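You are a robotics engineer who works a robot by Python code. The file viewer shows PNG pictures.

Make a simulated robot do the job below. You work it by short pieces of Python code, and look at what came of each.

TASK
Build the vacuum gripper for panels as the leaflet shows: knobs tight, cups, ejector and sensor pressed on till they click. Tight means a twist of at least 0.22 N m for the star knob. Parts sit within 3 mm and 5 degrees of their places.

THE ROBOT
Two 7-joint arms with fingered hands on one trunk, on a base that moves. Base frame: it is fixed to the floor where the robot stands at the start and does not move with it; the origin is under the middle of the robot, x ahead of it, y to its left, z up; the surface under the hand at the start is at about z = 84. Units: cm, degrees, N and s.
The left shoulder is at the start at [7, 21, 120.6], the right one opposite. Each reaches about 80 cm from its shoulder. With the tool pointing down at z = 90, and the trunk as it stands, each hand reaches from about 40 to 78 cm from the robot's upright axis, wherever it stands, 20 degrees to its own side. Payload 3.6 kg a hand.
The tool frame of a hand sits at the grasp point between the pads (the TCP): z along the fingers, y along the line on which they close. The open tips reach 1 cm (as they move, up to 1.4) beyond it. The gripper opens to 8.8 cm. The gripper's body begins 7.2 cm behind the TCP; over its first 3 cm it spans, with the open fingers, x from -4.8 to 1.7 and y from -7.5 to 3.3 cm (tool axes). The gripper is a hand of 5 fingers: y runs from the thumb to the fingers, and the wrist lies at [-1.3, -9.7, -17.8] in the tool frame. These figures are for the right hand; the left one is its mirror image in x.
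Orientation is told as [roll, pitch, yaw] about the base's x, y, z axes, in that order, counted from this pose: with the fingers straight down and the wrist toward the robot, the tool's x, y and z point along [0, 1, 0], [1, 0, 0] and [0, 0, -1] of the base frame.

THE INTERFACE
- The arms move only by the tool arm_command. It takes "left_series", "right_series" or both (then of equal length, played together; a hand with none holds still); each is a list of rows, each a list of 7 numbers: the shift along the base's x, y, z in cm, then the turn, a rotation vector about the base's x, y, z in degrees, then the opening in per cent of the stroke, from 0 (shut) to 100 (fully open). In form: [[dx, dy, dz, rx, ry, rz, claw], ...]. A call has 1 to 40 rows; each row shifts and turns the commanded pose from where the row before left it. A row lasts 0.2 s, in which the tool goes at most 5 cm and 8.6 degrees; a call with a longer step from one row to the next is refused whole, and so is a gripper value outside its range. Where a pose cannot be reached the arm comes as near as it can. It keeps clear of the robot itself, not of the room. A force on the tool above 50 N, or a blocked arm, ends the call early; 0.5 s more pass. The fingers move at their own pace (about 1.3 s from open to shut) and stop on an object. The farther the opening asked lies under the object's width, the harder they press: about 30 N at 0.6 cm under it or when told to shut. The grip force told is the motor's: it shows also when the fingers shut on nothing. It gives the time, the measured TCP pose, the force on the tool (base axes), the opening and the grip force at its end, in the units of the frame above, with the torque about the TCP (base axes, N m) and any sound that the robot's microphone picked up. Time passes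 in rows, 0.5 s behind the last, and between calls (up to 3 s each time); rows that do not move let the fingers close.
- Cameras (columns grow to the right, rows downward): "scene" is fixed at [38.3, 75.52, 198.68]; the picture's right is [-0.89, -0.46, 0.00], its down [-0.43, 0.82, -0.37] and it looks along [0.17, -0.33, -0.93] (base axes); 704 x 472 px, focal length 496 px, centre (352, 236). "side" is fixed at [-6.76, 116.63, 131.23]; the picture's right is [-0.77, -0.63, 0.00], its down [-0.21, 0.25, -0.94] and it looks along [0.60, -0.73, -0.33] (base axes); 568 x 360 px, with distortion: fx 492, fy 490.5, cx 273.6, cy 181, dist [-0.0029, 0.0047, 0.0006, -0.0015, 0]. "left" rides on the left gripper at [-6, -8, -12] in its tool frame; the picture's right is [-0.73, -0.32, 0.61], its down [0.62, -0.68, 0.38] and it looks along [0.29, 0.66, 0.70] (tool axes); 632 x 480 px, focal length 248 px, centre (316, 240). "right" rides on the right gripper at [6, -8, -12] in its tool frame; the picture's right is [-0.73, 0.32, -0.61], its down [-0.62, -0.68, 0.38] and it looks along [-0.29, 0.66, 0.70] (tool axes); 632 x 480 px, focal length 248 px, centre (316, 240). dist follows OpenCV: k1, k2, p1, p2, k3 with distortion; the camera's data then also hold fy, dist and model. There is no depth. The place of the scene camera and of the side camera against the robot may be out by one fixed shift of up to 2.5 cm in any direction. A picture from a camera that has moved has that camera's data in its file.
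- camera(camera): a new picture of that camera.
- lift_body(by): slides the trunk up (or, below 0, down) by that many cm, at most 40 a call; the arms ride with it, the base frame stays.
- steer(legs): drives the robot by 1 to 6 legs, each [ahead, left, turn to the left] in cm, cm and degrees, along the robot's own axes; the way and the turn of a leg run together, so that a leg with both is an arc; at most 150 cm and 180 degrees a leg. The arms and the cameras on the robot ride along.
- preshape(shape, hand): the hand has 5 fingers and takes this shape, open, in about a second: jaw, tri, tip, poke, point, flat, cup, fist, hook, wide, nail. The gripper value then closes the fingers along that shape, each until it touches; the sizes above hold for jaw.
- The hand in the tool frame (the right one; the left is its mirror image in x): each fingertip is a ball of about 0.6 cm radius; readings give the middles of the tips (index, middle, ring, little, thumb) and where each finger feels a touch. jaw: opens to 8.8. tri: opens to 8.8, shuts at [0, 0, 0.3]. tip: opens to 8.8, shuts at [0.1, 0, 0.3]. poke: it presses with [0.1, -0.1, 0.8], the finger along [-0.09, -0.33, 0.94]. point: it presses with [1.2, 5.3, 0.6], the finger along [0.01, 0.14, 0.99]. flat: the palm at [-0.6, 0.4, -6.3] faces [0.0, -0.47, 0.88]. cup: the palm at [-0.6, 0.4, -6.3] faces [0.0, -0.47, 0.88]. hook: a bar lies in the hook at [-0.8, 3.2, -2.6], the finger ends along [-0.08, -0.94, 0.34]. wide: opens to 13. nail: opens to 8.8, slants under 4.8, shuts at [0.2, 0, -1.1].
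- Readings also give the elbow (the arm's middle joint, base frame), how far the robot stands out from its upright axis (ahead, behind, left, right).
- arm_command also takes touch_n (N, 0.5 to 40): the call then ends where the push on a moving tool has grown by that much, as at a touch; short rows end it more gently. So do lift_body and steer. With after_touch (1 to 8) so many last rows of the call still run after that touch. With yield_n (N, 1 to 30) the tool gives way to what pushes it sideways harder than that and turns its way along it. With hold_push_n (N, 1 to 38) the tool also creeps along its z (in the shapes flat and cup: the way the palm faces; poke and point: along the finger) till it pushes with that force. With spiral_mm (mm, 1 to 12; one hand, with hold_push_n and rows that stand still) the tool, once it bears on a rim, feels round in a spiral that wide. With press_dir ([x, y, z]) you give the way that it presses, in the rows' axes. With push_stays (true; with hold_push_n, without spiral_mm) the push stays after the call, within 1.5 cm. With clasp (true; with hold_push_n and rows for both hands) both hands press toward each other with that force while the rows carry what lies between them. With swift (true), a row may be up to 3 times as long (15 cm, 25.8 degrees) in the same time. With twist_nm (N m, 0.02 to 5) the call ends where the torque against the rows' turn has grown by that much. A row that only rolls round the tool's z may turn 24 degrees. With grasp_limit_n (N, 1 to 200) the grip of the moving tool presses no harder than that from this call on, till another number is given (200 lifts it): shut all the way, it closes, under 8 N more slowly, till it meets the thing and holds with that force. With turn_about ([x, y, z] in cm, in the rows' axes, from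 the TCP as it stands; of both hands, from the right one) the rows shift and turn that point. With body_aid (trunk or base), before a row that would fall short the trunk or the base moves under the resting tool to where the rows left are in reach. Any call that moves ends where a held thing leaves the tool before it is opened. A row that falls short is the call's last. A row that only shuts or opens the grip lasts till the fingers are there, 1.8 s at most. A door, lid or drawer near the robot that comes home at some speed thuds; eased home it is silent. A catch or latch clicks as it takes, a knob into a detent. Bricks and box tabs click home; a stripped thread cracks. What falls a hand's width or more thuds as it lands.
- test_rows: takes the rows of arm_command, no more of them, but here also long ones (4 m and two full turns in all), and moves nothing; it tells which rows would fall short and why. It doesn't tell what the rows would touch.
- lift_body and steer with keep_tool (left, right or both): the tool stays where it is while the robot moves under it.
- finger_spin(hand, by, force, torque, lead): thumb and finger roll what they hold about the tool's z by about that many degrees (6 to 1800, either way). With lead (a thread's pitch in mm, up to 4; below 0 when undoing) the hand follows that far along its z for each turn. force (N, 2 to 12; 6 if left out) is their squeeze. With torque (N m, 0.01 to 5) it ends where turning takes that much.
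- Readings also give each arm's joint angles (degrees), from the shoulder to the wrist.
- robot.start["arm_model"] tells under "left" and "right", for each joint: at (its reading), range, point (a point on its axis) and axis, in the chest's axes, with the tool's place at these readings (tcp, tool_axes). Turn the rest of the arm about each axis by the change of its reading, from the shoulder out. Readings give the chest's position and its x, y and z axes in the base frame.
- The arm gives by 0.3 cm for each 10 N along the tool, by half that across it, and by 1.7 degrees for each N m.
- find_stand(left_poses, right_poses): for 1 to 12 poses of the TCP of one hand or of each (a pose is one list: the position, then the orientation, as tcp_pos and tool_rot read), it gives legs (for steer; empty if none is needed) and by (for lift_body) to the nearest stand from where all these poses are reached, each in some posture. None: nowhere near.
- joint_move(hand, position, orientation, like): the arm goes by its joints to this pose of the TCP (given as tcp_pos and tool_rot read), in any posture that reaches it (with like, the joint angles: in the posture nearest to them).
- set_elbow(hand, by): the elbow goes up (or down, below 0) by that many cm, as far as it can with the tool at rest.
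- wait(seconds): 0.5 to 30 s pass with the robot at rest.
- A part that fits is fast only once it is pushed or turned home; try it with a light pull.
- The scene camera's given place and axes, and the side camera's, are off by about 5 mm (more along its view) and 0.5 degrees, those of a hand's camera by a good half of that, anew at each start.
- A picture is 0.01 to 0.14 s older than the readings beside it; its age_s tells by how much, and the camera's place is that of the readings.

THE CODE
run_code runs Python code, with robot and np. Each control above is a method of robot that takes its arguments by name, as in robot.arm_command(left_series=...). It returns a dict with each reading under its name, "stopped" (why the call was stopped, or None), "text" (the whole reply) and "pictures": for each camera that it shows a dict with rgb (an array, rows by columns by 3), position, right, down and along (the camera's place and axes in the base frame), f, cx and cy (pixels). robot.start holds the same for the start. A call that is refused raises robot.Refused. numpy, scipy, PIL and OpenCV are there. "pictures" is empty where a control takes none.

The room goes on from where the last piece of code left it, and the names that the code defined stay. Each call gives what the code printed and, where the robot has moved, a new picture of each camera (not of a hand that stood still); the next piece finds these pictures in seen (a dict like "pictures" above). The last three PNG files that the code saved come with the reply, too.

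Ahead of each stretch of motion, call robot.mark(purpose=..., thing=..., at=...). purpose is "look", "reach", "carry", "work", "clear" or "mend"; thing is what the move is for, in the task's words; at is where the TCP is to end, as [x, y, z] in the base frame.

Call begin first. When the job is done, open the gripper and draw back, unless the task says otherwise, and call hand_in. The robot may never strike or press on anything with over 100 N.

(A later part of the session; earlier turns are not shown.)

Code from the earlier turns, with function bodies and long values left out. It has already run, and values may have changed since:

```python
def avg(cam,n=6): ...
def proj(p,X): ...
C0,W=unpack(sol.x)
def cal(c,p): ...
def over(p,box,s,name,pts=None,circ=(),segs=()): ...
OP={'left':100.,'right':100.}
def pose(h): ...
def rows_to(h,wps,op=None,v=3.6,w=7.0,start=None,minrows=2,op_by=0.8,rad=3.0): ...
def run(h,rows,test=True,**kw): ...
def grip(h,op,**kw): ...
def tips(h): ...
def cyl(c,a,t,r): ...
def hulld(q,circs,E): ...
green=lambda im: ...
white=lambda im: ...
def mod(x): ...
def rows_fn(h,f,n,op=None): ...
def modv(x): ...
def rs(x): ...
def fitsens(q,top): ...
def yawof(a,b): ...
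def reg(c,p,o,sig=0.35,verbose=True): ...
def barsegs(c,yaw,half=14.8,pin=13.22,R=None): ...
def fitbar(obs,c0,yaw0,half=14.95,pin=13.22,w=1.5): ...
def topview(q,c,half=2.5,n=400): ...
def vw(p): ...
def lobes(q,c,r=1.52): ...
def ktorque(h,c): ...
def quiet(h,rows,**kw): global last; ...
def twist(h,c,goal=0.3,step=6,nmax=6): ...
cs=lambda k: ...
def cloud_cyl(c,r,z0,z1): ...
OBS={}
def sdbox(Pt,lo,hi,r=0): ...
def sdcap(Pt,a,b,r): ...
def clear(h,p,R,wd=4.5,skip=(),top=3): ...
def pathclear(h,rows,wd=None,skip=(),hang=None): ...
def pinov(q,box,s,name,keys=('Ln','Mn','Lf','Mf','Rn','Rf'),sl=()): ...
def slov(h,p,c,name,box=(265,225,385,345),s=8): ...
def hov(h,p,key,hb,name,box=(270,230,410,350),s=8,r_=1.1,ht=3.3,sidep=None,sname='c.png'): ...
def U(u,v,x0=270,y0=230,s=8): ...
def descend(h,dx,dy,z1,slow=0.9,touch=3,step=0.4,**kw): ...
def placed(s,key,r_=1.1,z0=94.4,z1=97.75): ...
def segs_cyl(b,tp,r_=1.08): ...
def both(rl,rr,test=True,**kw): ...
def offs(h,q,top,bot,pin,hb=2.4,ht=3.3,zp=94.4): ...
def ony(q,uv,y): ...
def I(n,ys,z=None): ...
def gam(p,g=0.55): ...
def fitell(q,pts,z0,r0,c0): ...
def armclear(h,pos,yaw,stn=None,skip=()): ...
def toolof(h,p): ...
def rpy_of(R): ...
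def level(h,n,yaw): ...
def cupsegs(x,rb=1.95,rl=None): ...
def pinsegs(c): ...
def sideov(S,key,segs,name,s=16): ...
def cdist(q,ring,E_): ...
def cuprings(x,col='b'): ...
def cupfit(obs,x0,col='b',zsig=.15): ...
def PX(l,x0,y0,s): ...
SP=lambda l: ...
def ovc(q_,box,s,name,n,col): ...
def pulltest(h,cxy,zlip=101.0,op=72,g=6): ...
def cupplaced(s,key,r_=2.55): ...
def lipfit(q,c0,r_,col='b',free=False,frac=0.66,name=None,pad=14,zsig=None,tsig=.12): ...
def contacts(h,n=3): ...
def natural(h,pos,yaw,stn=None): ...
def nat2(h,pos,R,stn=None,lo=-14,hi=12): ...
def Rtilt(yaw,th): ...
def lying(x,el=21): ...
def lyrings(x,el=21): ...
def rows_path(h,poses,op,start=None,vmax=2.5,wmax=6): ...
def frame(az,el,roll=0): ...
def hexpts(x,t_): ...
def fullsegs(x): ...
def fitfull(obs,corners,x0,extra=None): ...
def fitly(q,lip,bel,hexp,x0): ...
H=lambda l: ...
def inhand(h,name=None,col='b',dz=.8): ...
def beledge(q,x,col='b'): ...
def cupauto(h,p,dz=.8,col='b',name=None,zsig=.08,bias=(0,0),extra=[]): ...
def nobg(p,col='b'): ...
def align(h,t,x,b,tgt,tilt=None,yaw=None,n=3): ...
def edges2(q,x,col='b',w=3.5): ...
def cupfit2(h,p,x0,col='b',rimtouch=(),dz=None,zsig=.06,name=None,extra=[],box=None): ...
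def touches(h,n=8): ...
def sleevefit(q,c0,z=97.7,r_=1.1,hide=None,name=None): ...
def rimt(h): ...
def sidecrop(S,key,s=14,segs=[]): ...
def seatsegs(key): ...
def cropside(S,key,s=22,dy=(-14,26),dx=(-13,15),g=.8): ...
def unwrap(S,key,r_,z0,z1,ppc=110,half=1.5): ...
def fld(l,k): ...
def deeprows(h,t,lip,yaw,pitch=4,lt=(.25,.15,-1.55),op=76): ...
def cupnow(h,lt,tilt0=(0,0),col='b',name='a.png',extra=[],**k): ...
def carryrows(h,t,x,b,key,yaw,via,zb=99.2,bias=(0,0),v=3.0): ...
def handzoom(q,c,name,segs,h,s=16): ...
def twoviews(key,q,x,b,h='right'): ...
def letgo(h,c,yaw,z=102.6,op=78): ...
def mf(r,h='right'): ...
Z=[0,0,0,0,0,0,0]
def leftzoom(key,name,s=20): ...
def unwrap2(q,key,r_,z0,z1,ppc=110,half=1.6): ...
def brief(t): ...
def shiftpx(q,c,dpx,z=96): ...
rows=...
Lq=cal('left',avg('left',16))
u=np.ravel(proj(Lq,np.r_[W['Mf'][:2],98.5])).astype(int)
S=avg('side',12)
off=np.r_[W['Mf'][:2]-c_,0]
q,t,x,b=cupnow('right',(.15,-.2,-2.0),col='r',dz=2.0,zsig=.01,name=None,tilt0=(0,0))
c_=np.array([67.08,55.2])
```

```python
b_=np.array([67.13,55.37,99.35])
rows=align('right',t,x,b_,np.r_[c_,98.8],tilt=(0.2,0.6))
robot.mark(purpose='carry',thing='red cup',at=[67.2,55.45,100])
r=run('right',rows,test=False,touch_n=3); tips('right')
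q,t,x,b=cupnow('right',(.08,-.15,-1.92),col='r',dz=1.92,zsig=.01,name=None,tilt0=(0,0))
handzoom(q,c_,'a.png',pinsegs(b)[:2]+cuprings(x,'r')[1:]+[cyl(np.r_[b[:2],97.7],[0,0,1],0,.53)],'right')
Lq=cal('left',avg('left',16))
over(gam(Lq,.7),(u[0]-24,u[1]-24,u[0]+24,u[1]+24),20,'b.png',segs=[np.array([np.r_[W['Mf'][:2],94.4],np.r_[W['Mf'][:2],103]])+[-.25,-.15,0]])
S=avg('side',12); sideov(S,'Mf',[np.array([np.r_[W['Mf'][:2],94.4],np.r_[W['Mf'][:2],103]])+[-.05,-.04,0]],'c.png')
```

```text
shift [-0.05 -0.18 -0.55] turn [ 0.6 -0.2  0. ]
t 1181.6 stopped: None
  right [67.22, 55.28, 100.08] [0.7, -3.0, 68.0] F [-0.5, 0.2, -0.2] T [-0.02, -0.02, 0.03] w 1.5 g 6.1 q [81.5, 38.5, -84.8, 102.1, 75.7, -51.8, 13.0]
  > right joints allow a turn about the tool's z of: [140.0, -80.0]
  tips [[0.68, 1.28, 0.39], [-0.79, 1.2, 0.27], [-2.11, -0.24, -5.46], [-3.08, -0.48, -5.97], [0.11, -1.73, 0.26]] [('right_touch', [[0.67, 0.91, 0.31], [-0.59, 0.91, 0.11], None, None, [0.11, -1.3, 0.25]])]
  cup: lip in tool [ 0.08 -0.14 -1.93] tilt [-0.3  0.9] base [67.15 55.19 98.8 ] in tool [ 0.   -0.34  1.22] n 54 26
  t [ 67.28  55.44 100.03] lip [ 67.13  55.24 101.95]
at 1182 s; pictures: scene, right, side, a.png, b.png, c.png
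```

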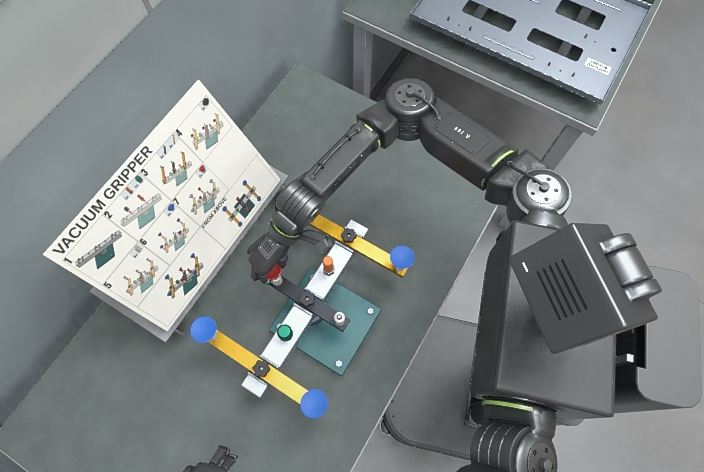

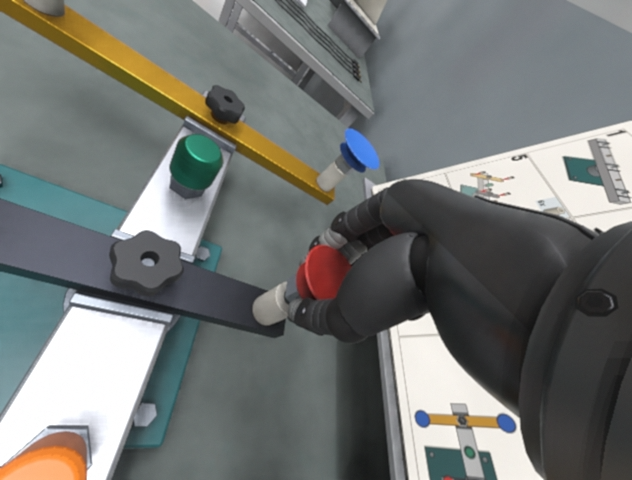

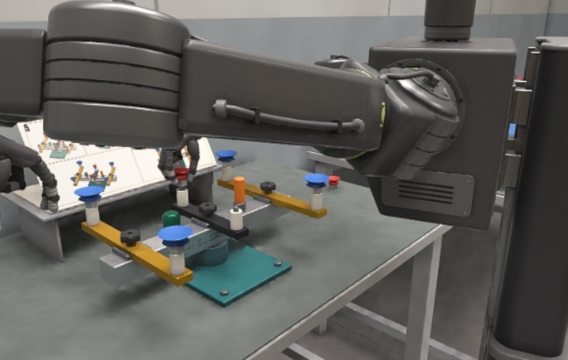

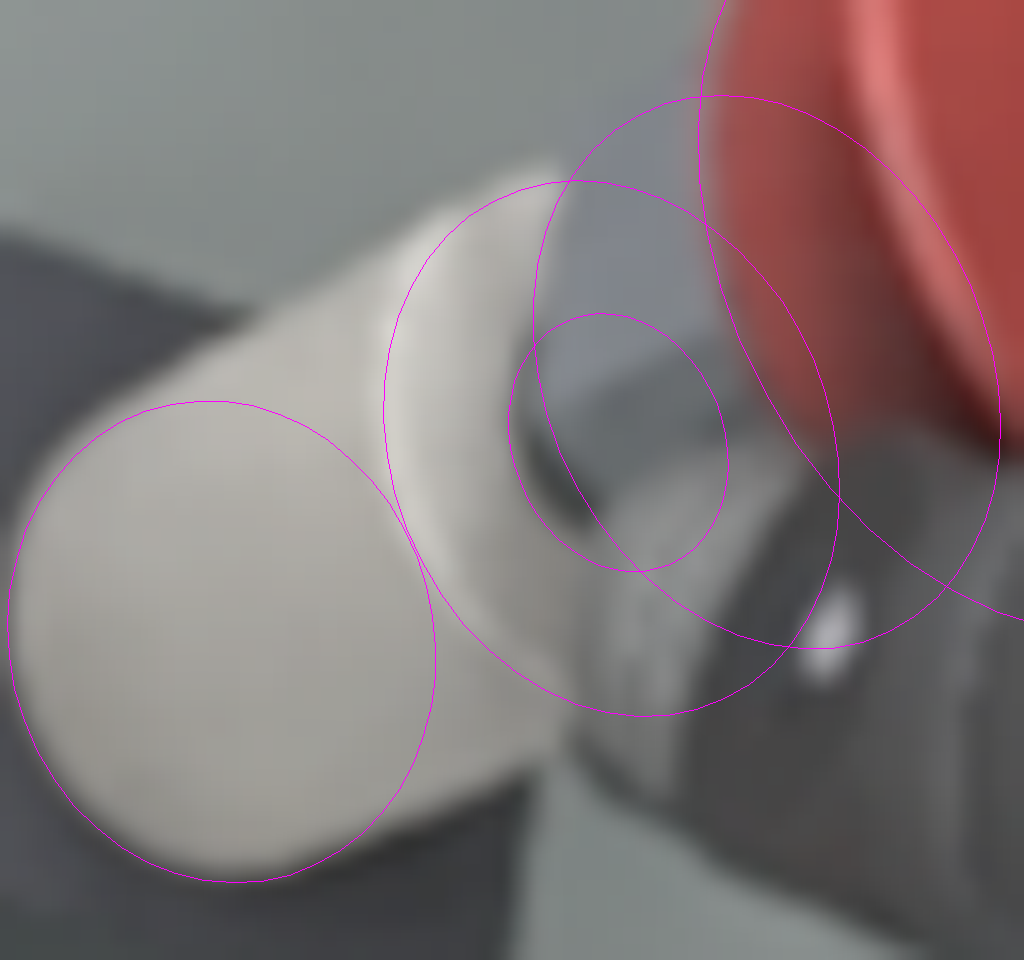

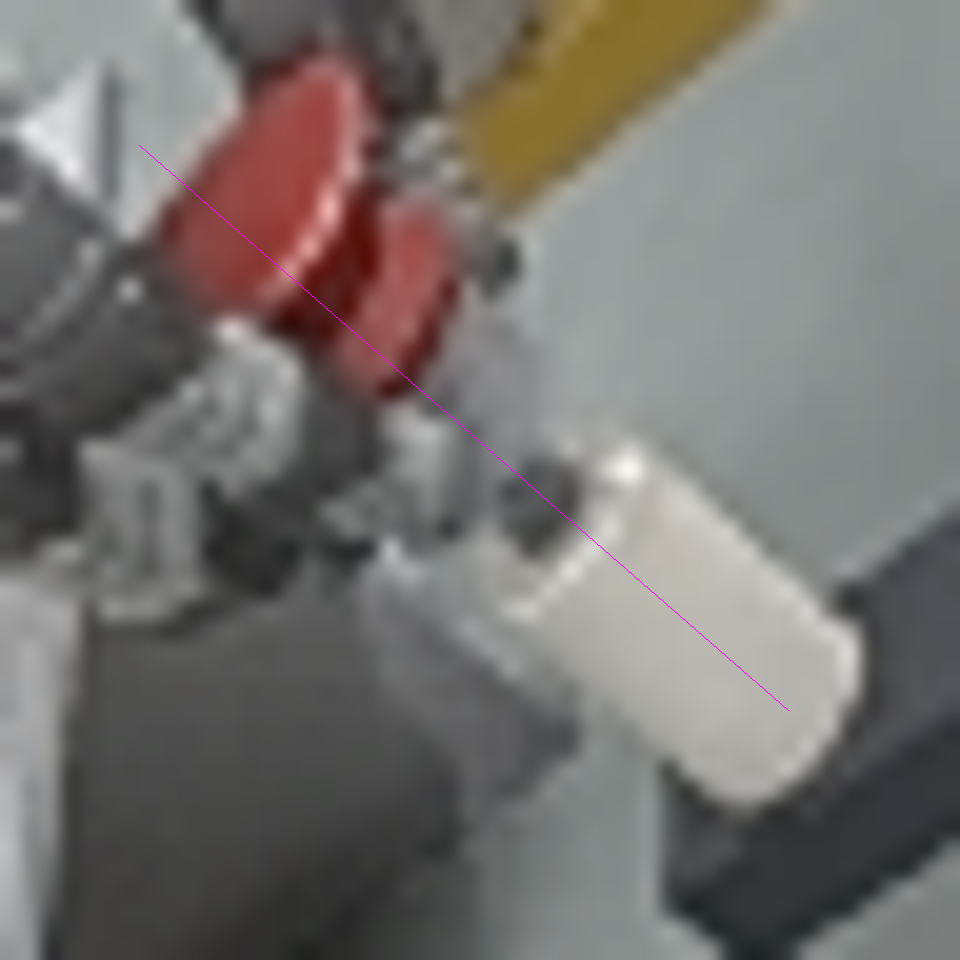

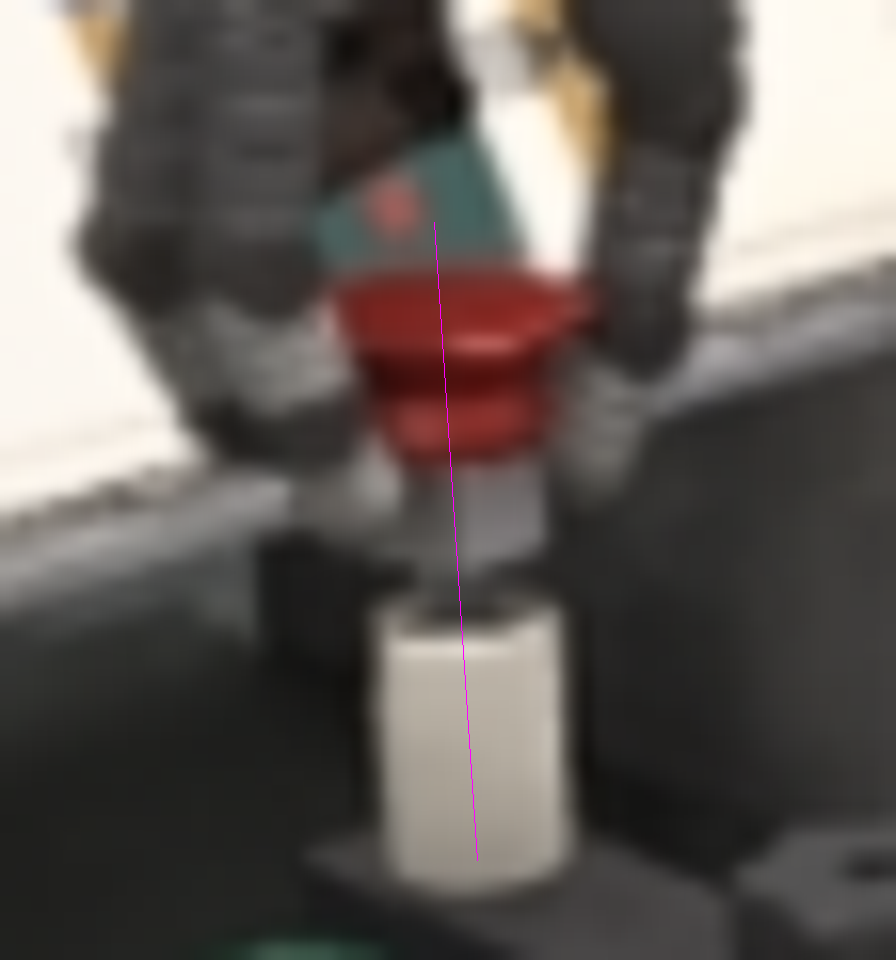

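```python
rows=[[-.03,.02,-.125,0,0,0,0]]+[[0,0,-.125,0,0,0,0]]*5
robot.mark(purpose='carry',thing='red cup',at=[67.2,55.3,99.3])
r=run('right',rows,test=False,touch_n=3); tips('right')
q,t,x,b=cupnow('right',(.08,-.15,-1.92),col='r',dz=1.92,zsig=.01,name=None,tilt0=(0,0))
handzoom(q,c_,'a.png',pinsegs(b)[:2]+cuprings(x,'r')[1:],'right')
S=avg('side',12); sideov(S,'Mf',[np.array([np.r_[W['Mf'][:2],94.4],np.r_[W['Mf'][:2],103]])+[-.05,-.04,0]],'c.png')
```

```text
t 1183.4 stopped: None
  right [67.1, 55.38, 99.24] [0.7, -2.9, 68.0] F [-0.7, 0.3, 0.6] T [0.01, -0.01, 0.02] w 1.51 g 5.8 q [80.7, 38.5, -85.0, 102.0, 75.0, -51.2, 13.0]
  > right joints allow a turn about the tool's z of: [140.0, -80.0]
  tips [[0.68, 1.28, 0.39], [-0.79, 1.2, 0.27], [-2.11, -0.24, -5.46], [-3.08, -0.48, -5.97], [-0.09, -1.77, 0.31]] [('right_touch', [[0.63, 0.9, 0.19], [-0.58, 0.9, 0.17], None, None, [0.07, -1.37, 0.16]])]
  cup: lip in tool [ 0.05 -0.12 -1.93] tilt [-0.6  0.7] base [67.25 55.24 98.14] in tool [-0.04 -0.31  1.22] n 54 27
  t [67.32 55.47 99.37] lip [ 67.21  55.28 101.29]
at 1183 s; pictures: scene, right, side, a.png, c.png
```

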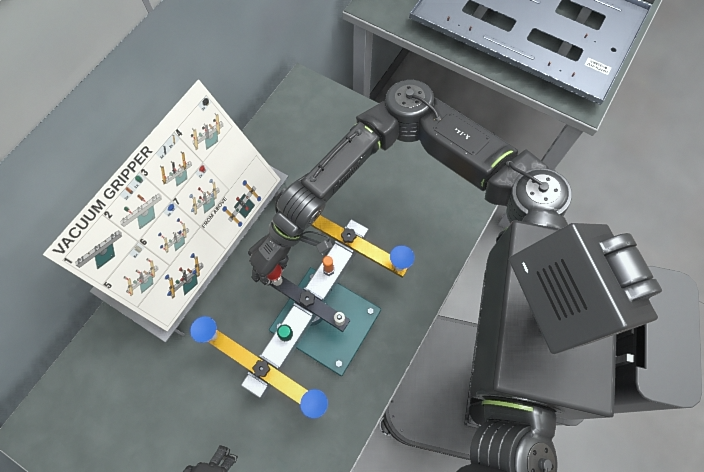

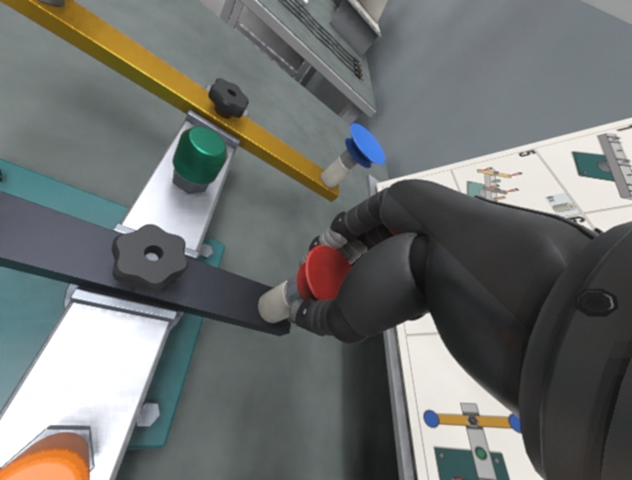

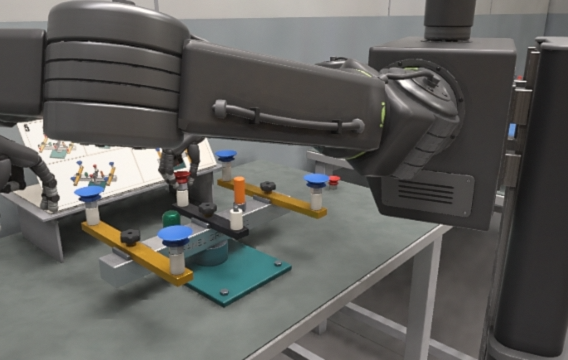

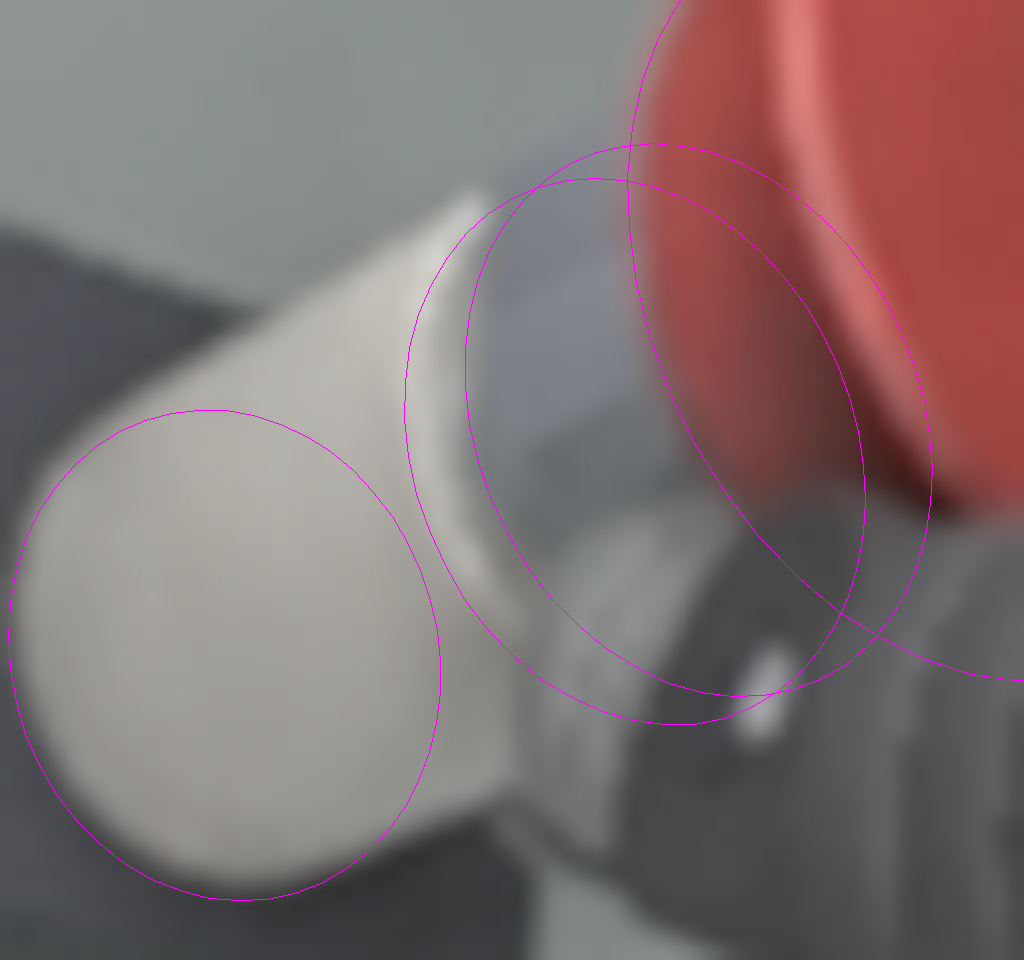

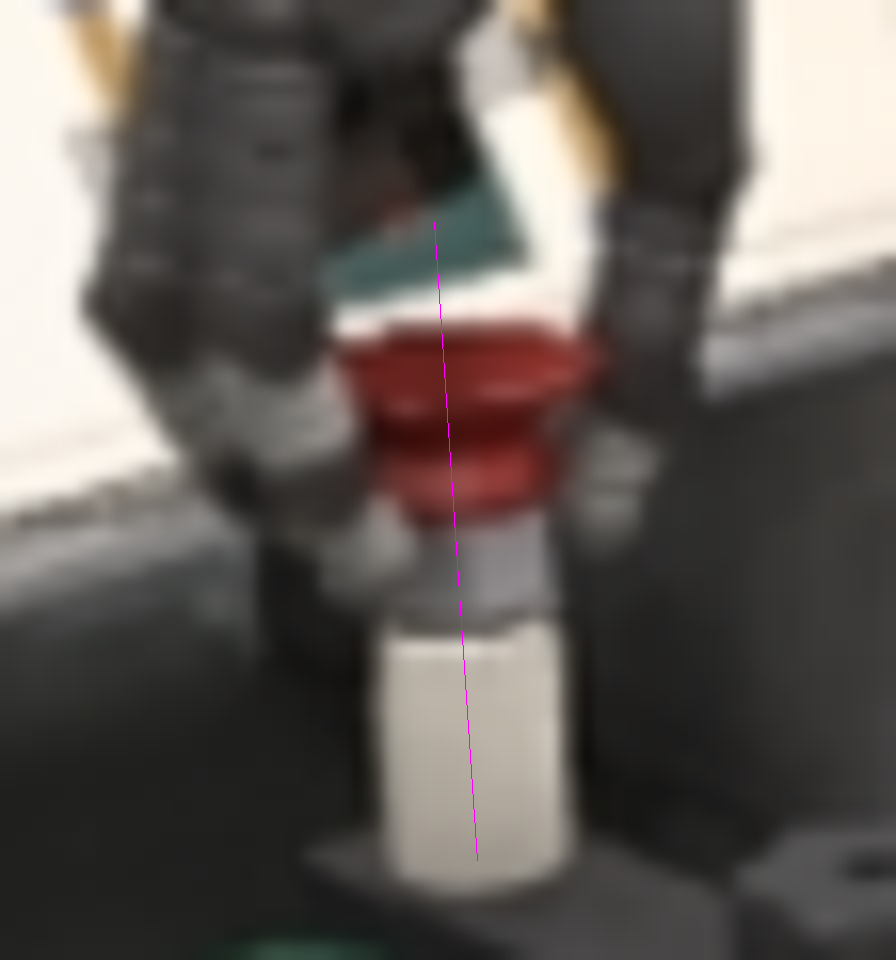

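```python
r=letgo('right',[67.15,55.27],68,op=62)
S=avg('side',16); sideov(S,'Mf',[],'c.png')
Lq=cal('left',avg('left',16)); over(gam(Lq,.7),(u[0]-24,u[1]-24,u[0]+24,u[1]+24),20,'b.png')
t,R_=pose('right')
q,t,x,b=cupnow('right',R_.T@(np.array([67.15,55.27,101.05])-t),col='r',dz=101.05-t[2],zsig=.1)
```

```text
t 1186.6 stopped: None
  right [67.12, 55.36, 99.25] [0.7, -3.0, 68.0] F [0.0, -0.2, 0.4] T [0.03, -0.01, -0.01] w 5.64 g 0.1 q [80.7, 38.5, -85.0, 101.9, 75.0, -51.2, 12.9]
  > right joints allow a turn about the tool's z of: [140.0, -80.0]
t 1188.6 stopped: None
  right [67.21, 55.25, 102.67] [-0.1, 0.0, 68.0] F [-0.6, 0.1, -2.1] T [-0.03, 0.02, -0.03] w 5.64 g 0.0 q [85.0, 37.0, -83.5, 101.0, 78.9, -57.8, 12.7]
  > right joints allow a turn about the tool's z of: [130.0, -70.0]
  cup: lip in tool [ 0.1  -0.09  1.65] tilt [-0.5 -0.9] base [67.18 55.48 97.84] in tool [ 0.08 -0.03  4.8 ] n 96 30
  t [ 67.28  55.48 102.64] lip [ 67.15  55.43 100.99]
at 1189 s; pictures: scene, right, side, c.png, b.png, a.png
```

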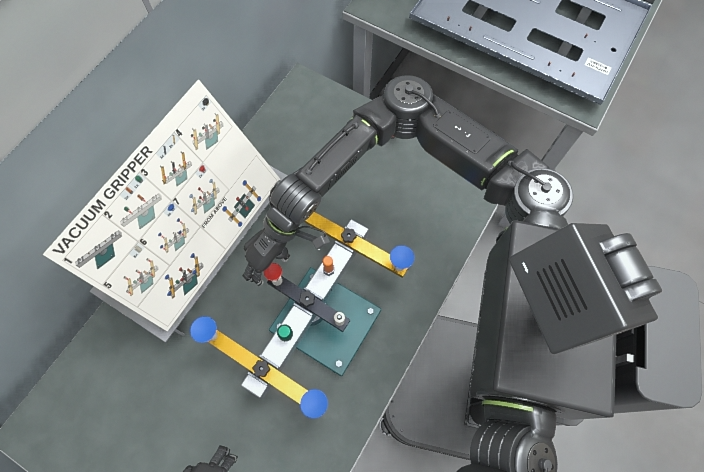

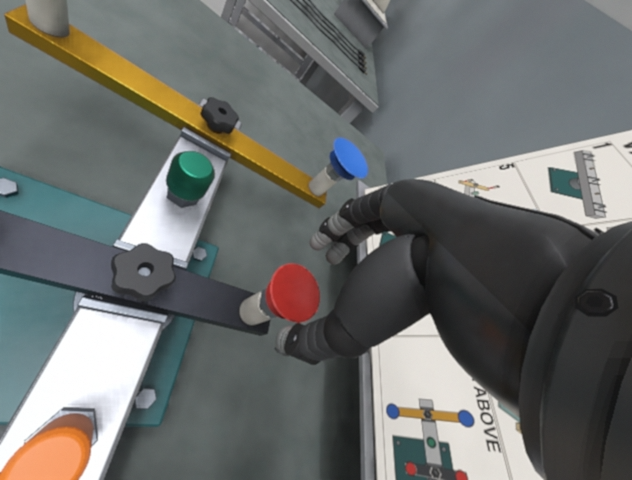

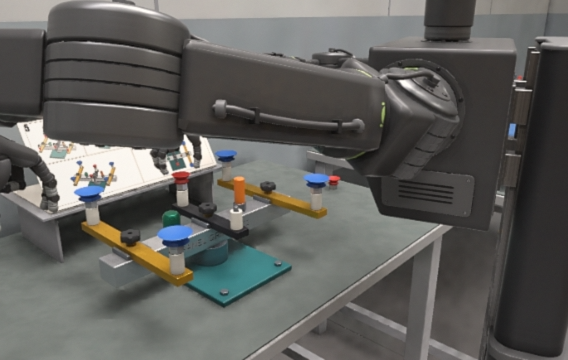

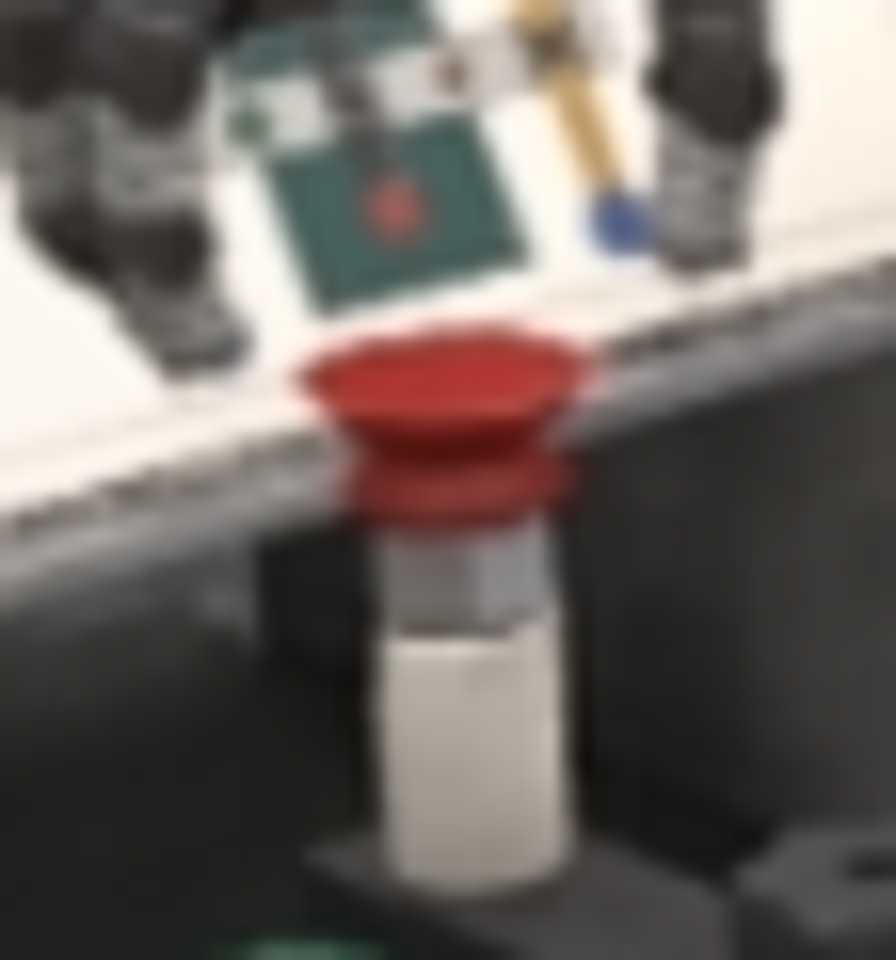

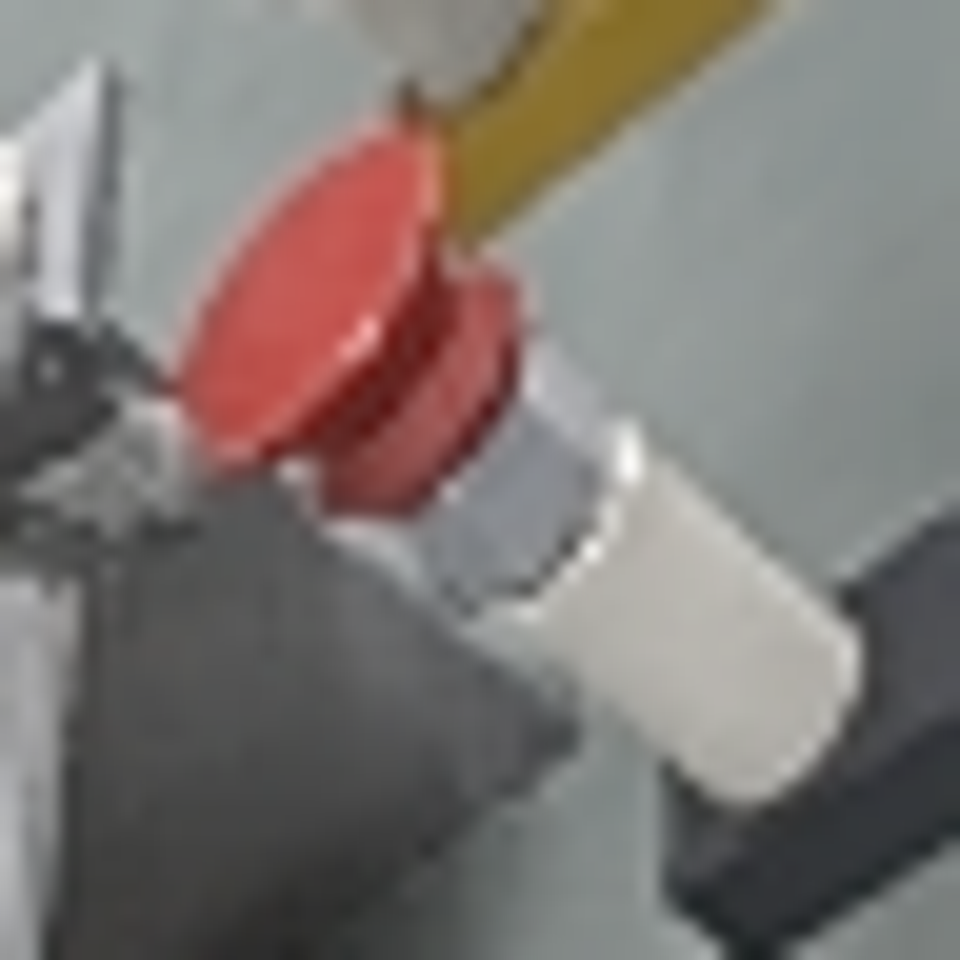

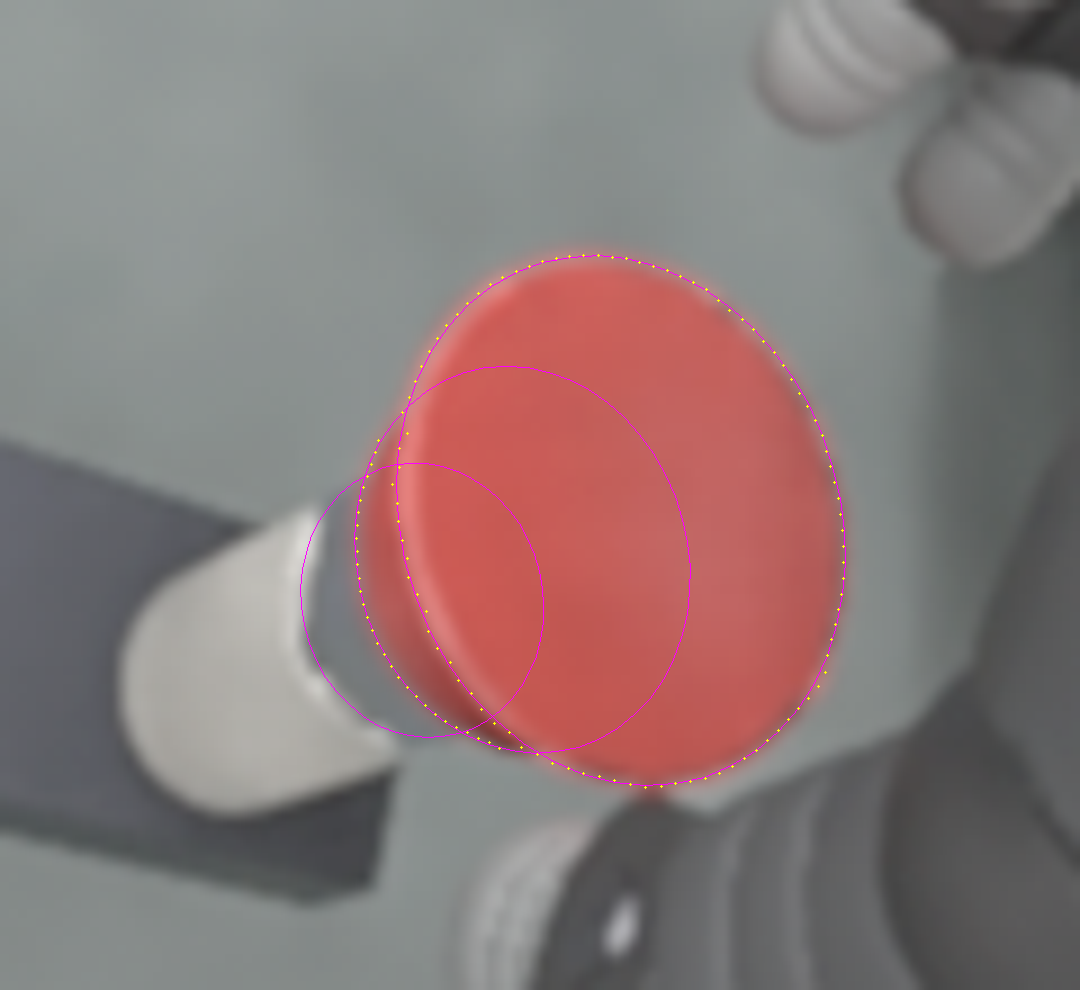

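```python
robot.mark(purpose='work',thing='red cup',at=[67.15,55.35,101.7])
r=grip('right',0,grasp_limit_n=12)
rows=[[-.04,.02,-.25,0,0,0,0],[-.04,.02,-.25,0,0,0,0]]+[[0,0,-.12,0,0,0,0]]*14
r=run('right',rows,test=False,touch_n=14)
```

```text
t 1191.3 stopped: None
  right [67.2, 55.24, 102.67] [0.0, 0.0, 68.0] F [-0.1, -0.1, 0.7] T [-0.01, 0.01, 0.0] w 0.03 g 11.8 q [85.0, 37.0, -83.5, 101.1, 78.9, -57.8, 12.7]
  > right joints allow a turn about the tool's z of: [130.0, -70.0]
t 1194.4 stopped: stopped in row 13 (right hand): the force on the tool changed by as much as was asked; the commanded pose now lies on the row's line, as far along as the tool got
  right [67.04, 55.49, 101.79] [0.0, 0.0, 68.0] F [-0.5, 2.0, 2.8] T [0.03, 0.02, -0.02] w 0.03 g 11.6 q [83.9, 36.7, -83.7, 101.0, 77.8, -57.2, 13.0]
  > right joints allow a turn about the tool's z of: [130.0, -70.0]
  > heard: snap
  > stopped in row 13 (right hand): the force on the tool changed by as much as was asked; the commanded pose now lies on the row's line, as far along as the tool got
at 1195 s; pictures: scene, right, side
```

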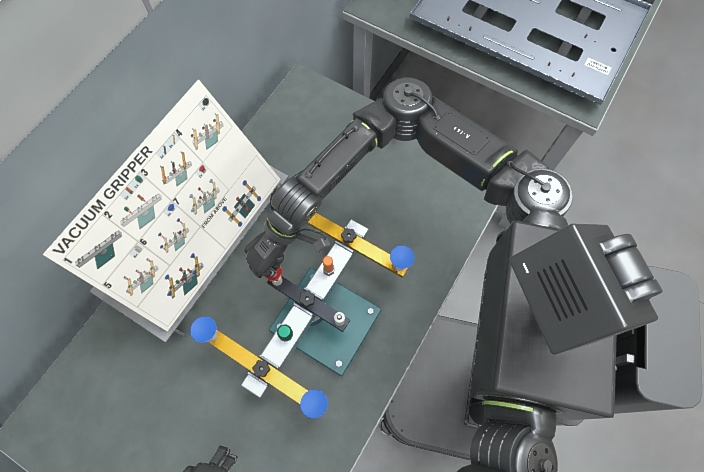

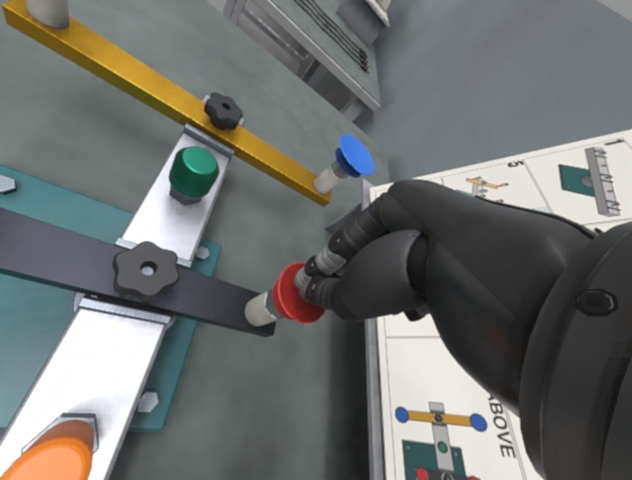

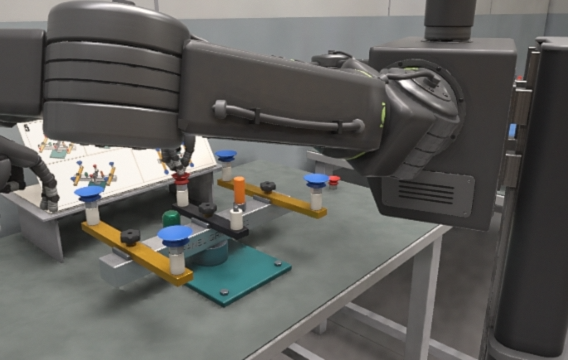

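```python
robot.mark(purpose='work',thing='red cup',at=[67.15,55.35,100.4])
r=pulltest('right',[67.12,55.38],zlip=100.9,op=58)
```

```text
t 1198.2 stopped: None
  right [67.16, 55.08, 100.18] [0.0, 0.1, 68.0] F [0.5, 0.3, 0.4] T [0.0, -0.02, 0.01] w 4.94 g 0.1 q [82.2, 37.0, -84.2, 100.8, 76.3, -55.9, 12.7]
  > right joints allow a turn about the tool's z of: [130.0, -70.0]
t 1199.8 stopped: None
  right [67.17, 55.12, 100.15] [0.0, 0.1, 68.0] F [0.4, 0.8, -0.4] T [0.01, 0.01, 0.01] w 2.52 g 5.8 q [82.2, 36.9, -84.2, 100.8, 76.3, -55.9, 12.7]
  > right joints allow a turn about the tool's z of: [130.0, -70.0]
  tips [[0.79, 1.79, 0.35], [-0.69, 1.89, 0.38], [-2.12, -0.6, -4.96], [-2.97, -0.75, -5.41], [-0.03, -2.08, 0.26]] [('right_touch', [[0.63, 1.52, 0.27], [-0.62, 1.46, 0.19], None, None, [0.0, -1.67, 0.01]])]
t 1201.3 stopped: stopped in row 4 (right hand): the force on the tool changed by as much as was asked; the commanded pose now lies on the row's line, as far along as the tool got
  right [67.18, 55.1, 100.18] [0.0, 0.0, 68.0] F [0.3, 2.0, 0.5] T [0.03, -0.04, -0.01] w 2.48 g 5.7 q [82.1, 37.1, -84.1, 101.0, 76.2, -55.9, 12.7]
  > right joints allow a turn about the tool's z of: [130.0, -70.0]
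  > stopped in row 4 (right hand): the force on the tool changed by as much as was asked; the commanded pose now lies on the row's line, as far along as the tool got
rose 0.03
  tips [[0.79, 1.79, 0.35], [-0.72, 1.83, 0.4], [-2.2, -0.38, -5.5], [-3.07, -0.48, -5.89], [0.02, -2.08, 0.24]] [('right_touch', [[0.62, 1.46, 0.29], [-0.59, 1.38, 0.19], None, None, [0.1, -1.62, 0.15]])]
at 1201 s; pictures: scene, right, side
```

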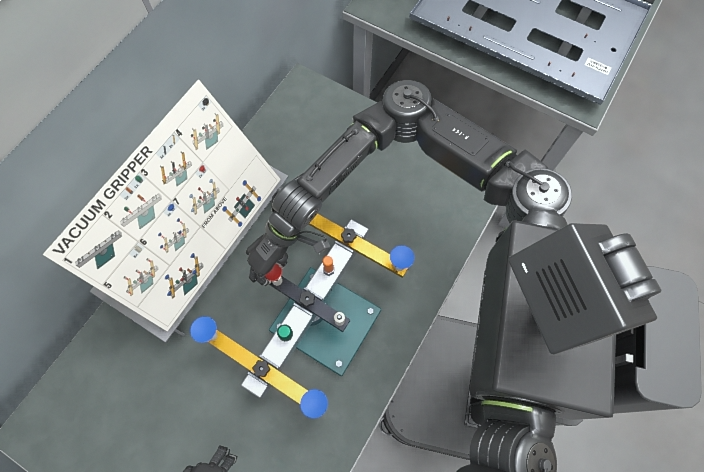

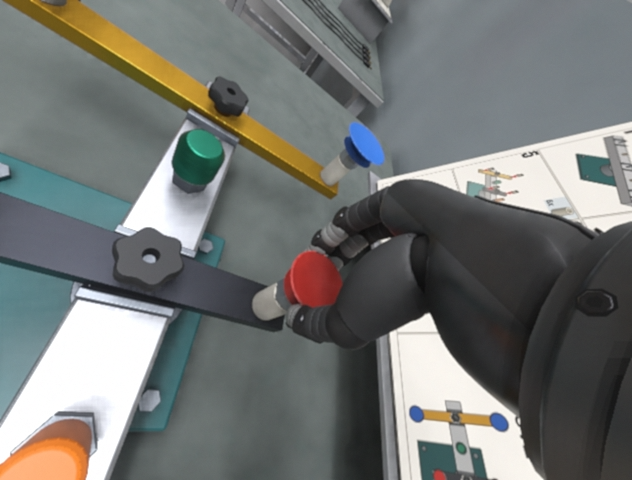

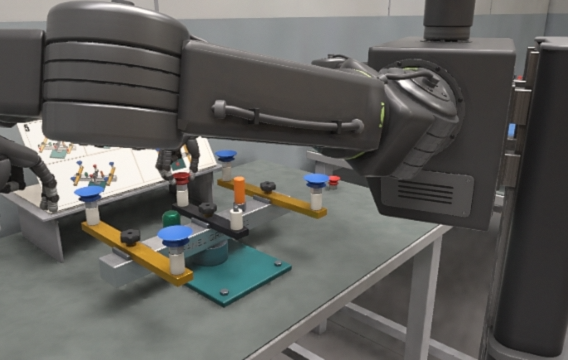

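```python
cupplaced('r1','Mf',r_=1.9)
p=pose('right')[0]
op_rows=[[0,0,0,0,0,0,o] for o in (36,50,62,62)]
OP['right']=62
rows=op_rows+rows_to('right',[(p[0],p[1],106.5,68),(64,28,107,50),(63.4,4.5,97,[0,-1,32]),(63.4,3.22,89.6,[0,-1,32])],op=62,rad=5,v=4.2)
print(len(rows),pathclear('right',rows,wd=5.5,skip=('Mf',)))
robot.mark(purpose='reach',thing='red cup',at=[63.4,3.2,89.6])
r=run('right',rows)
t,R_=pose('right')
q,t,x,b=cupnow('right',R_.T@(np.array([63.4,3.22,87.15])-t),col='r',dz=87.15-t[2],zsig=.04)
```

```text
23 [(1.8, 'r2'), (4.9, 'barM'), (5.0, 'Rf'), (6.3, 'knobM')]
t 1208.7 stopped: None
  right [63.35, 3.4, 89.88] [0.0, -0.6, 31.8] F [0.1, 1.3, -0.4] T [0.01, -0.01, -0.03] w 5.34 g 0.0 q [78.2, 104.6, -105.6, 98.8, 116.5, -30.3, -42.7]
  > right joints allow a turn about the tool's z of: [10.0, -70.0]
  cup: lip in tool [-0.11 -0.13  2.72] tilt [-0.7  0.1] base [63.4   3.35 84.06] in tool [-0.14 -0.13  5.87] n 96 29
  t [63.4   3.49 89.93] lip [63.36  3.36 87.21]
at 1209 s; pictures: scene, right, side, a.png
```

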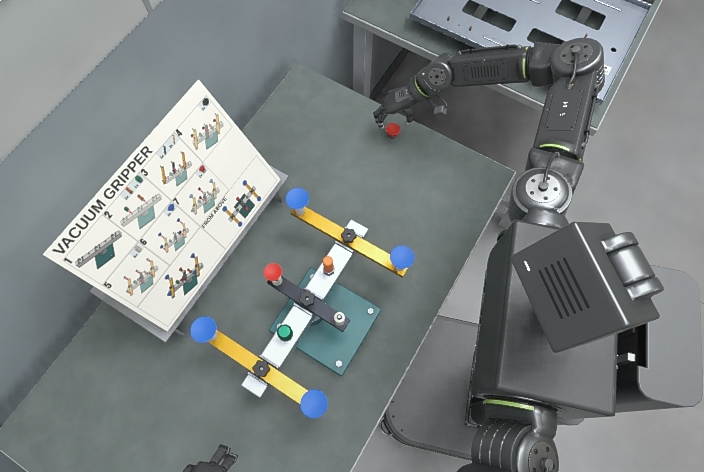

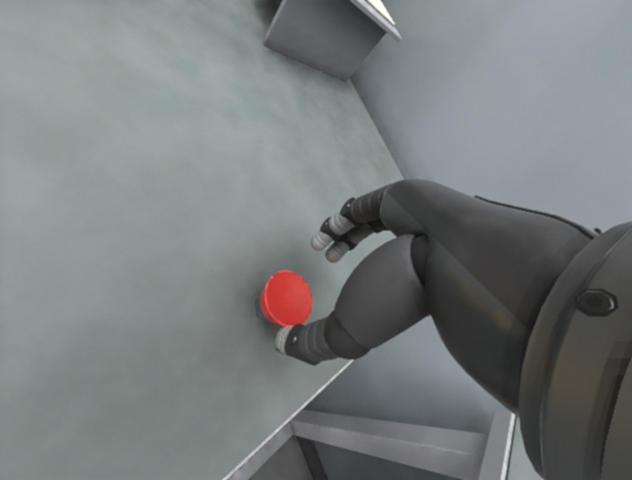

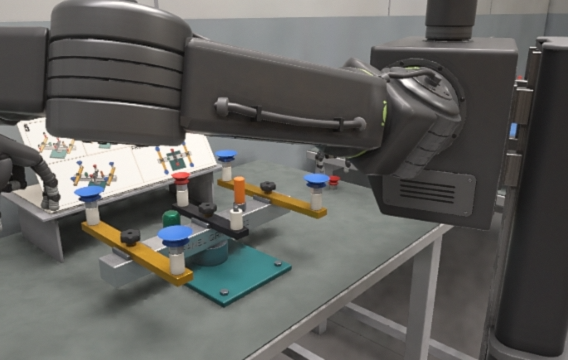

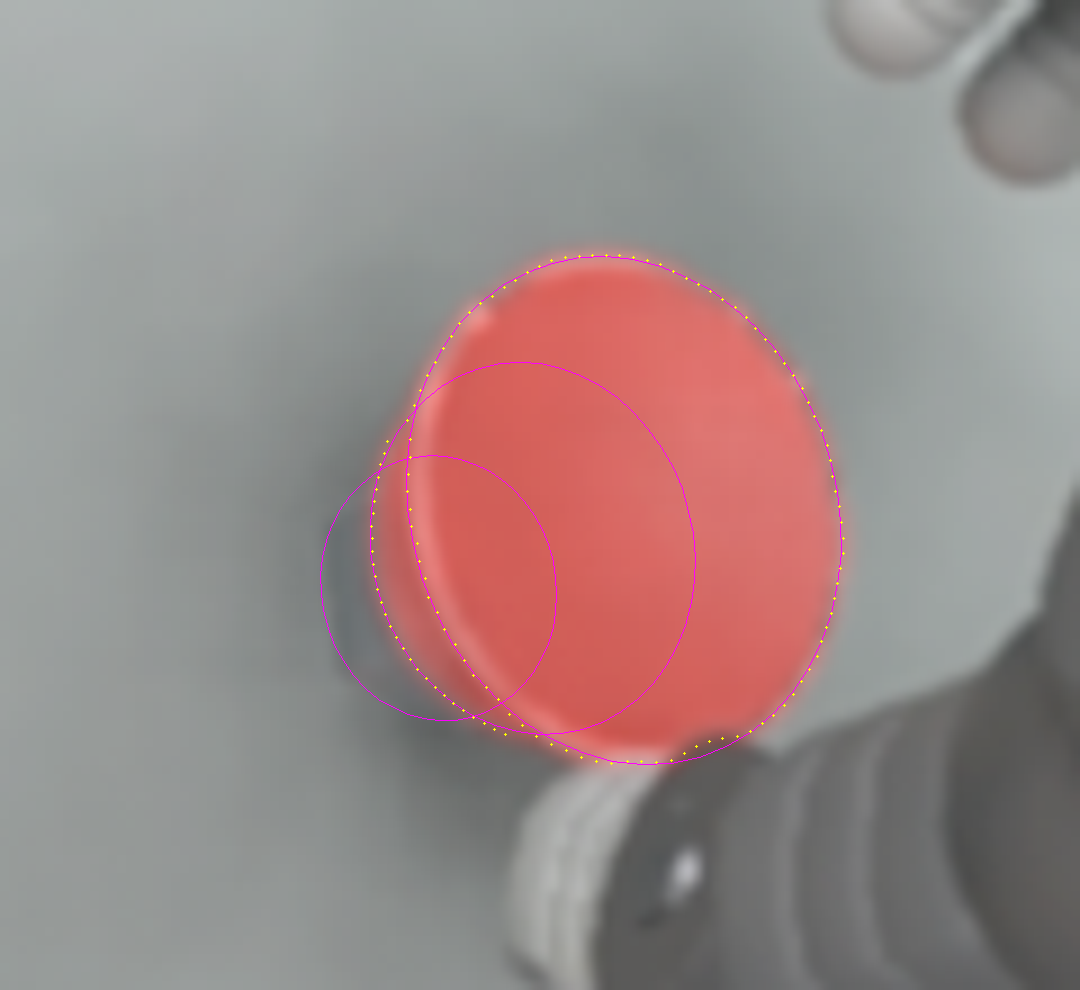

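```python
lip=np.r_[63.4,3.33,87.17]
rows=deeprows('right',t,lip,32,pitch=-2,lt=(.05,-.12,-1.72),op=62)
robot.mark(purpose='reach',thing='red cup',at=[63.4,3.4,85.45])
r=run('right',rows,touch_n=4)
if not r['stopped']:
    r=run('right',[Z]*3,test=False,grasp_limit_n=6); tips('right')
    if 1.1<r['right_width']<2.2:
        robot.mark(purpose='carry',thing='red cup',at=[63.4,3.4,86.8])
        r=run('right',[[0,0,dz_,0,0,0,0] for dz_ in (.2,.4,.45,.25)],test=False); tips('right')
    q,t,x,b=cupnow('right',(.08,-.15,-1.92),col='r',dz=1.92,zsig=.01)
```

```text
target [63.58  3.38 85.46]
t 1211.0 stopped: None
  right [63.65, 3.25, 85.22] [0.0, -2.1, 31.9] F [-0.5, 0.4, -0.5] T [-0.03, -0.02, -0.02] w 5.34 g 0.0 q [80.9, 100.1, -116.6, 93.7, 129.6, -22.7, -56.6]
  > right joints allow a turn about the tool's z of: [0.0, -90.0]
t 1213.8 stopped: None
  right [63.65, 3.25, 85.2] [0.0, -2.1, 31.9] F [-0.4, 0.2, -0.7] T [0.03, 0.02, -0.01] w 1.74 g 6.3 q [80.9, 100.1, -116.6, 93.7, 129.6, -22.7, -56.6]
  > right joints allow a turn about the tool's z of: [0.0, -90.0]
  tips [[0.78, 1.43, 0.38], [-0.79, 1.2, 0.39], [-2.16, -0.63, -5.19], [-3.01, -0.72, -5.65], [-0.08, -1.58, 0.22]] [('right_touch', [[0.56, 1.04, 0.2], [-0.58, 0.79, 0.2], None, None, [0.08, -1.27, 0.06]])]
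t 1215.0 stopped: None
  right [63.59, 3.28, 86.64] [0.0, -2.1, 31.9] F [-0.9, 0.1, -0.4] T [0.02, -0.01, -0.04] w 1.74 g 6.1 q [79.9, 101.5, -113.4, 95.1, 126.1, -24.4, -53.1]
  > right joints allow a turn about the tool's z of: [0.0, -90.0]
  tips [[0.78, 1.43, 0.38], [-0.79, 1.2, 0.39], [-2.04, -0.47, -5.5], [-3.07, -0.48, -5.92], [-0.08, -1.58, 0.22]] [('right_touch', [[0.58, 0.99, 0.15], [-0.58, 0.82, 0.2], None, None, [0.09, -1.15, 0.15]])]
  cup: lip in tool [ 0.14 -0.05 -1.92] tilt [1.4 0.8] base [63.43  3.21 85.31] in tool [ 0.14 -0.24  1.22] n 54 29
  t [63.68  3.2  86.54] lip [63.51  3.25 88.46]
at 1215 s; pictures: scene, right, side, a.png
```

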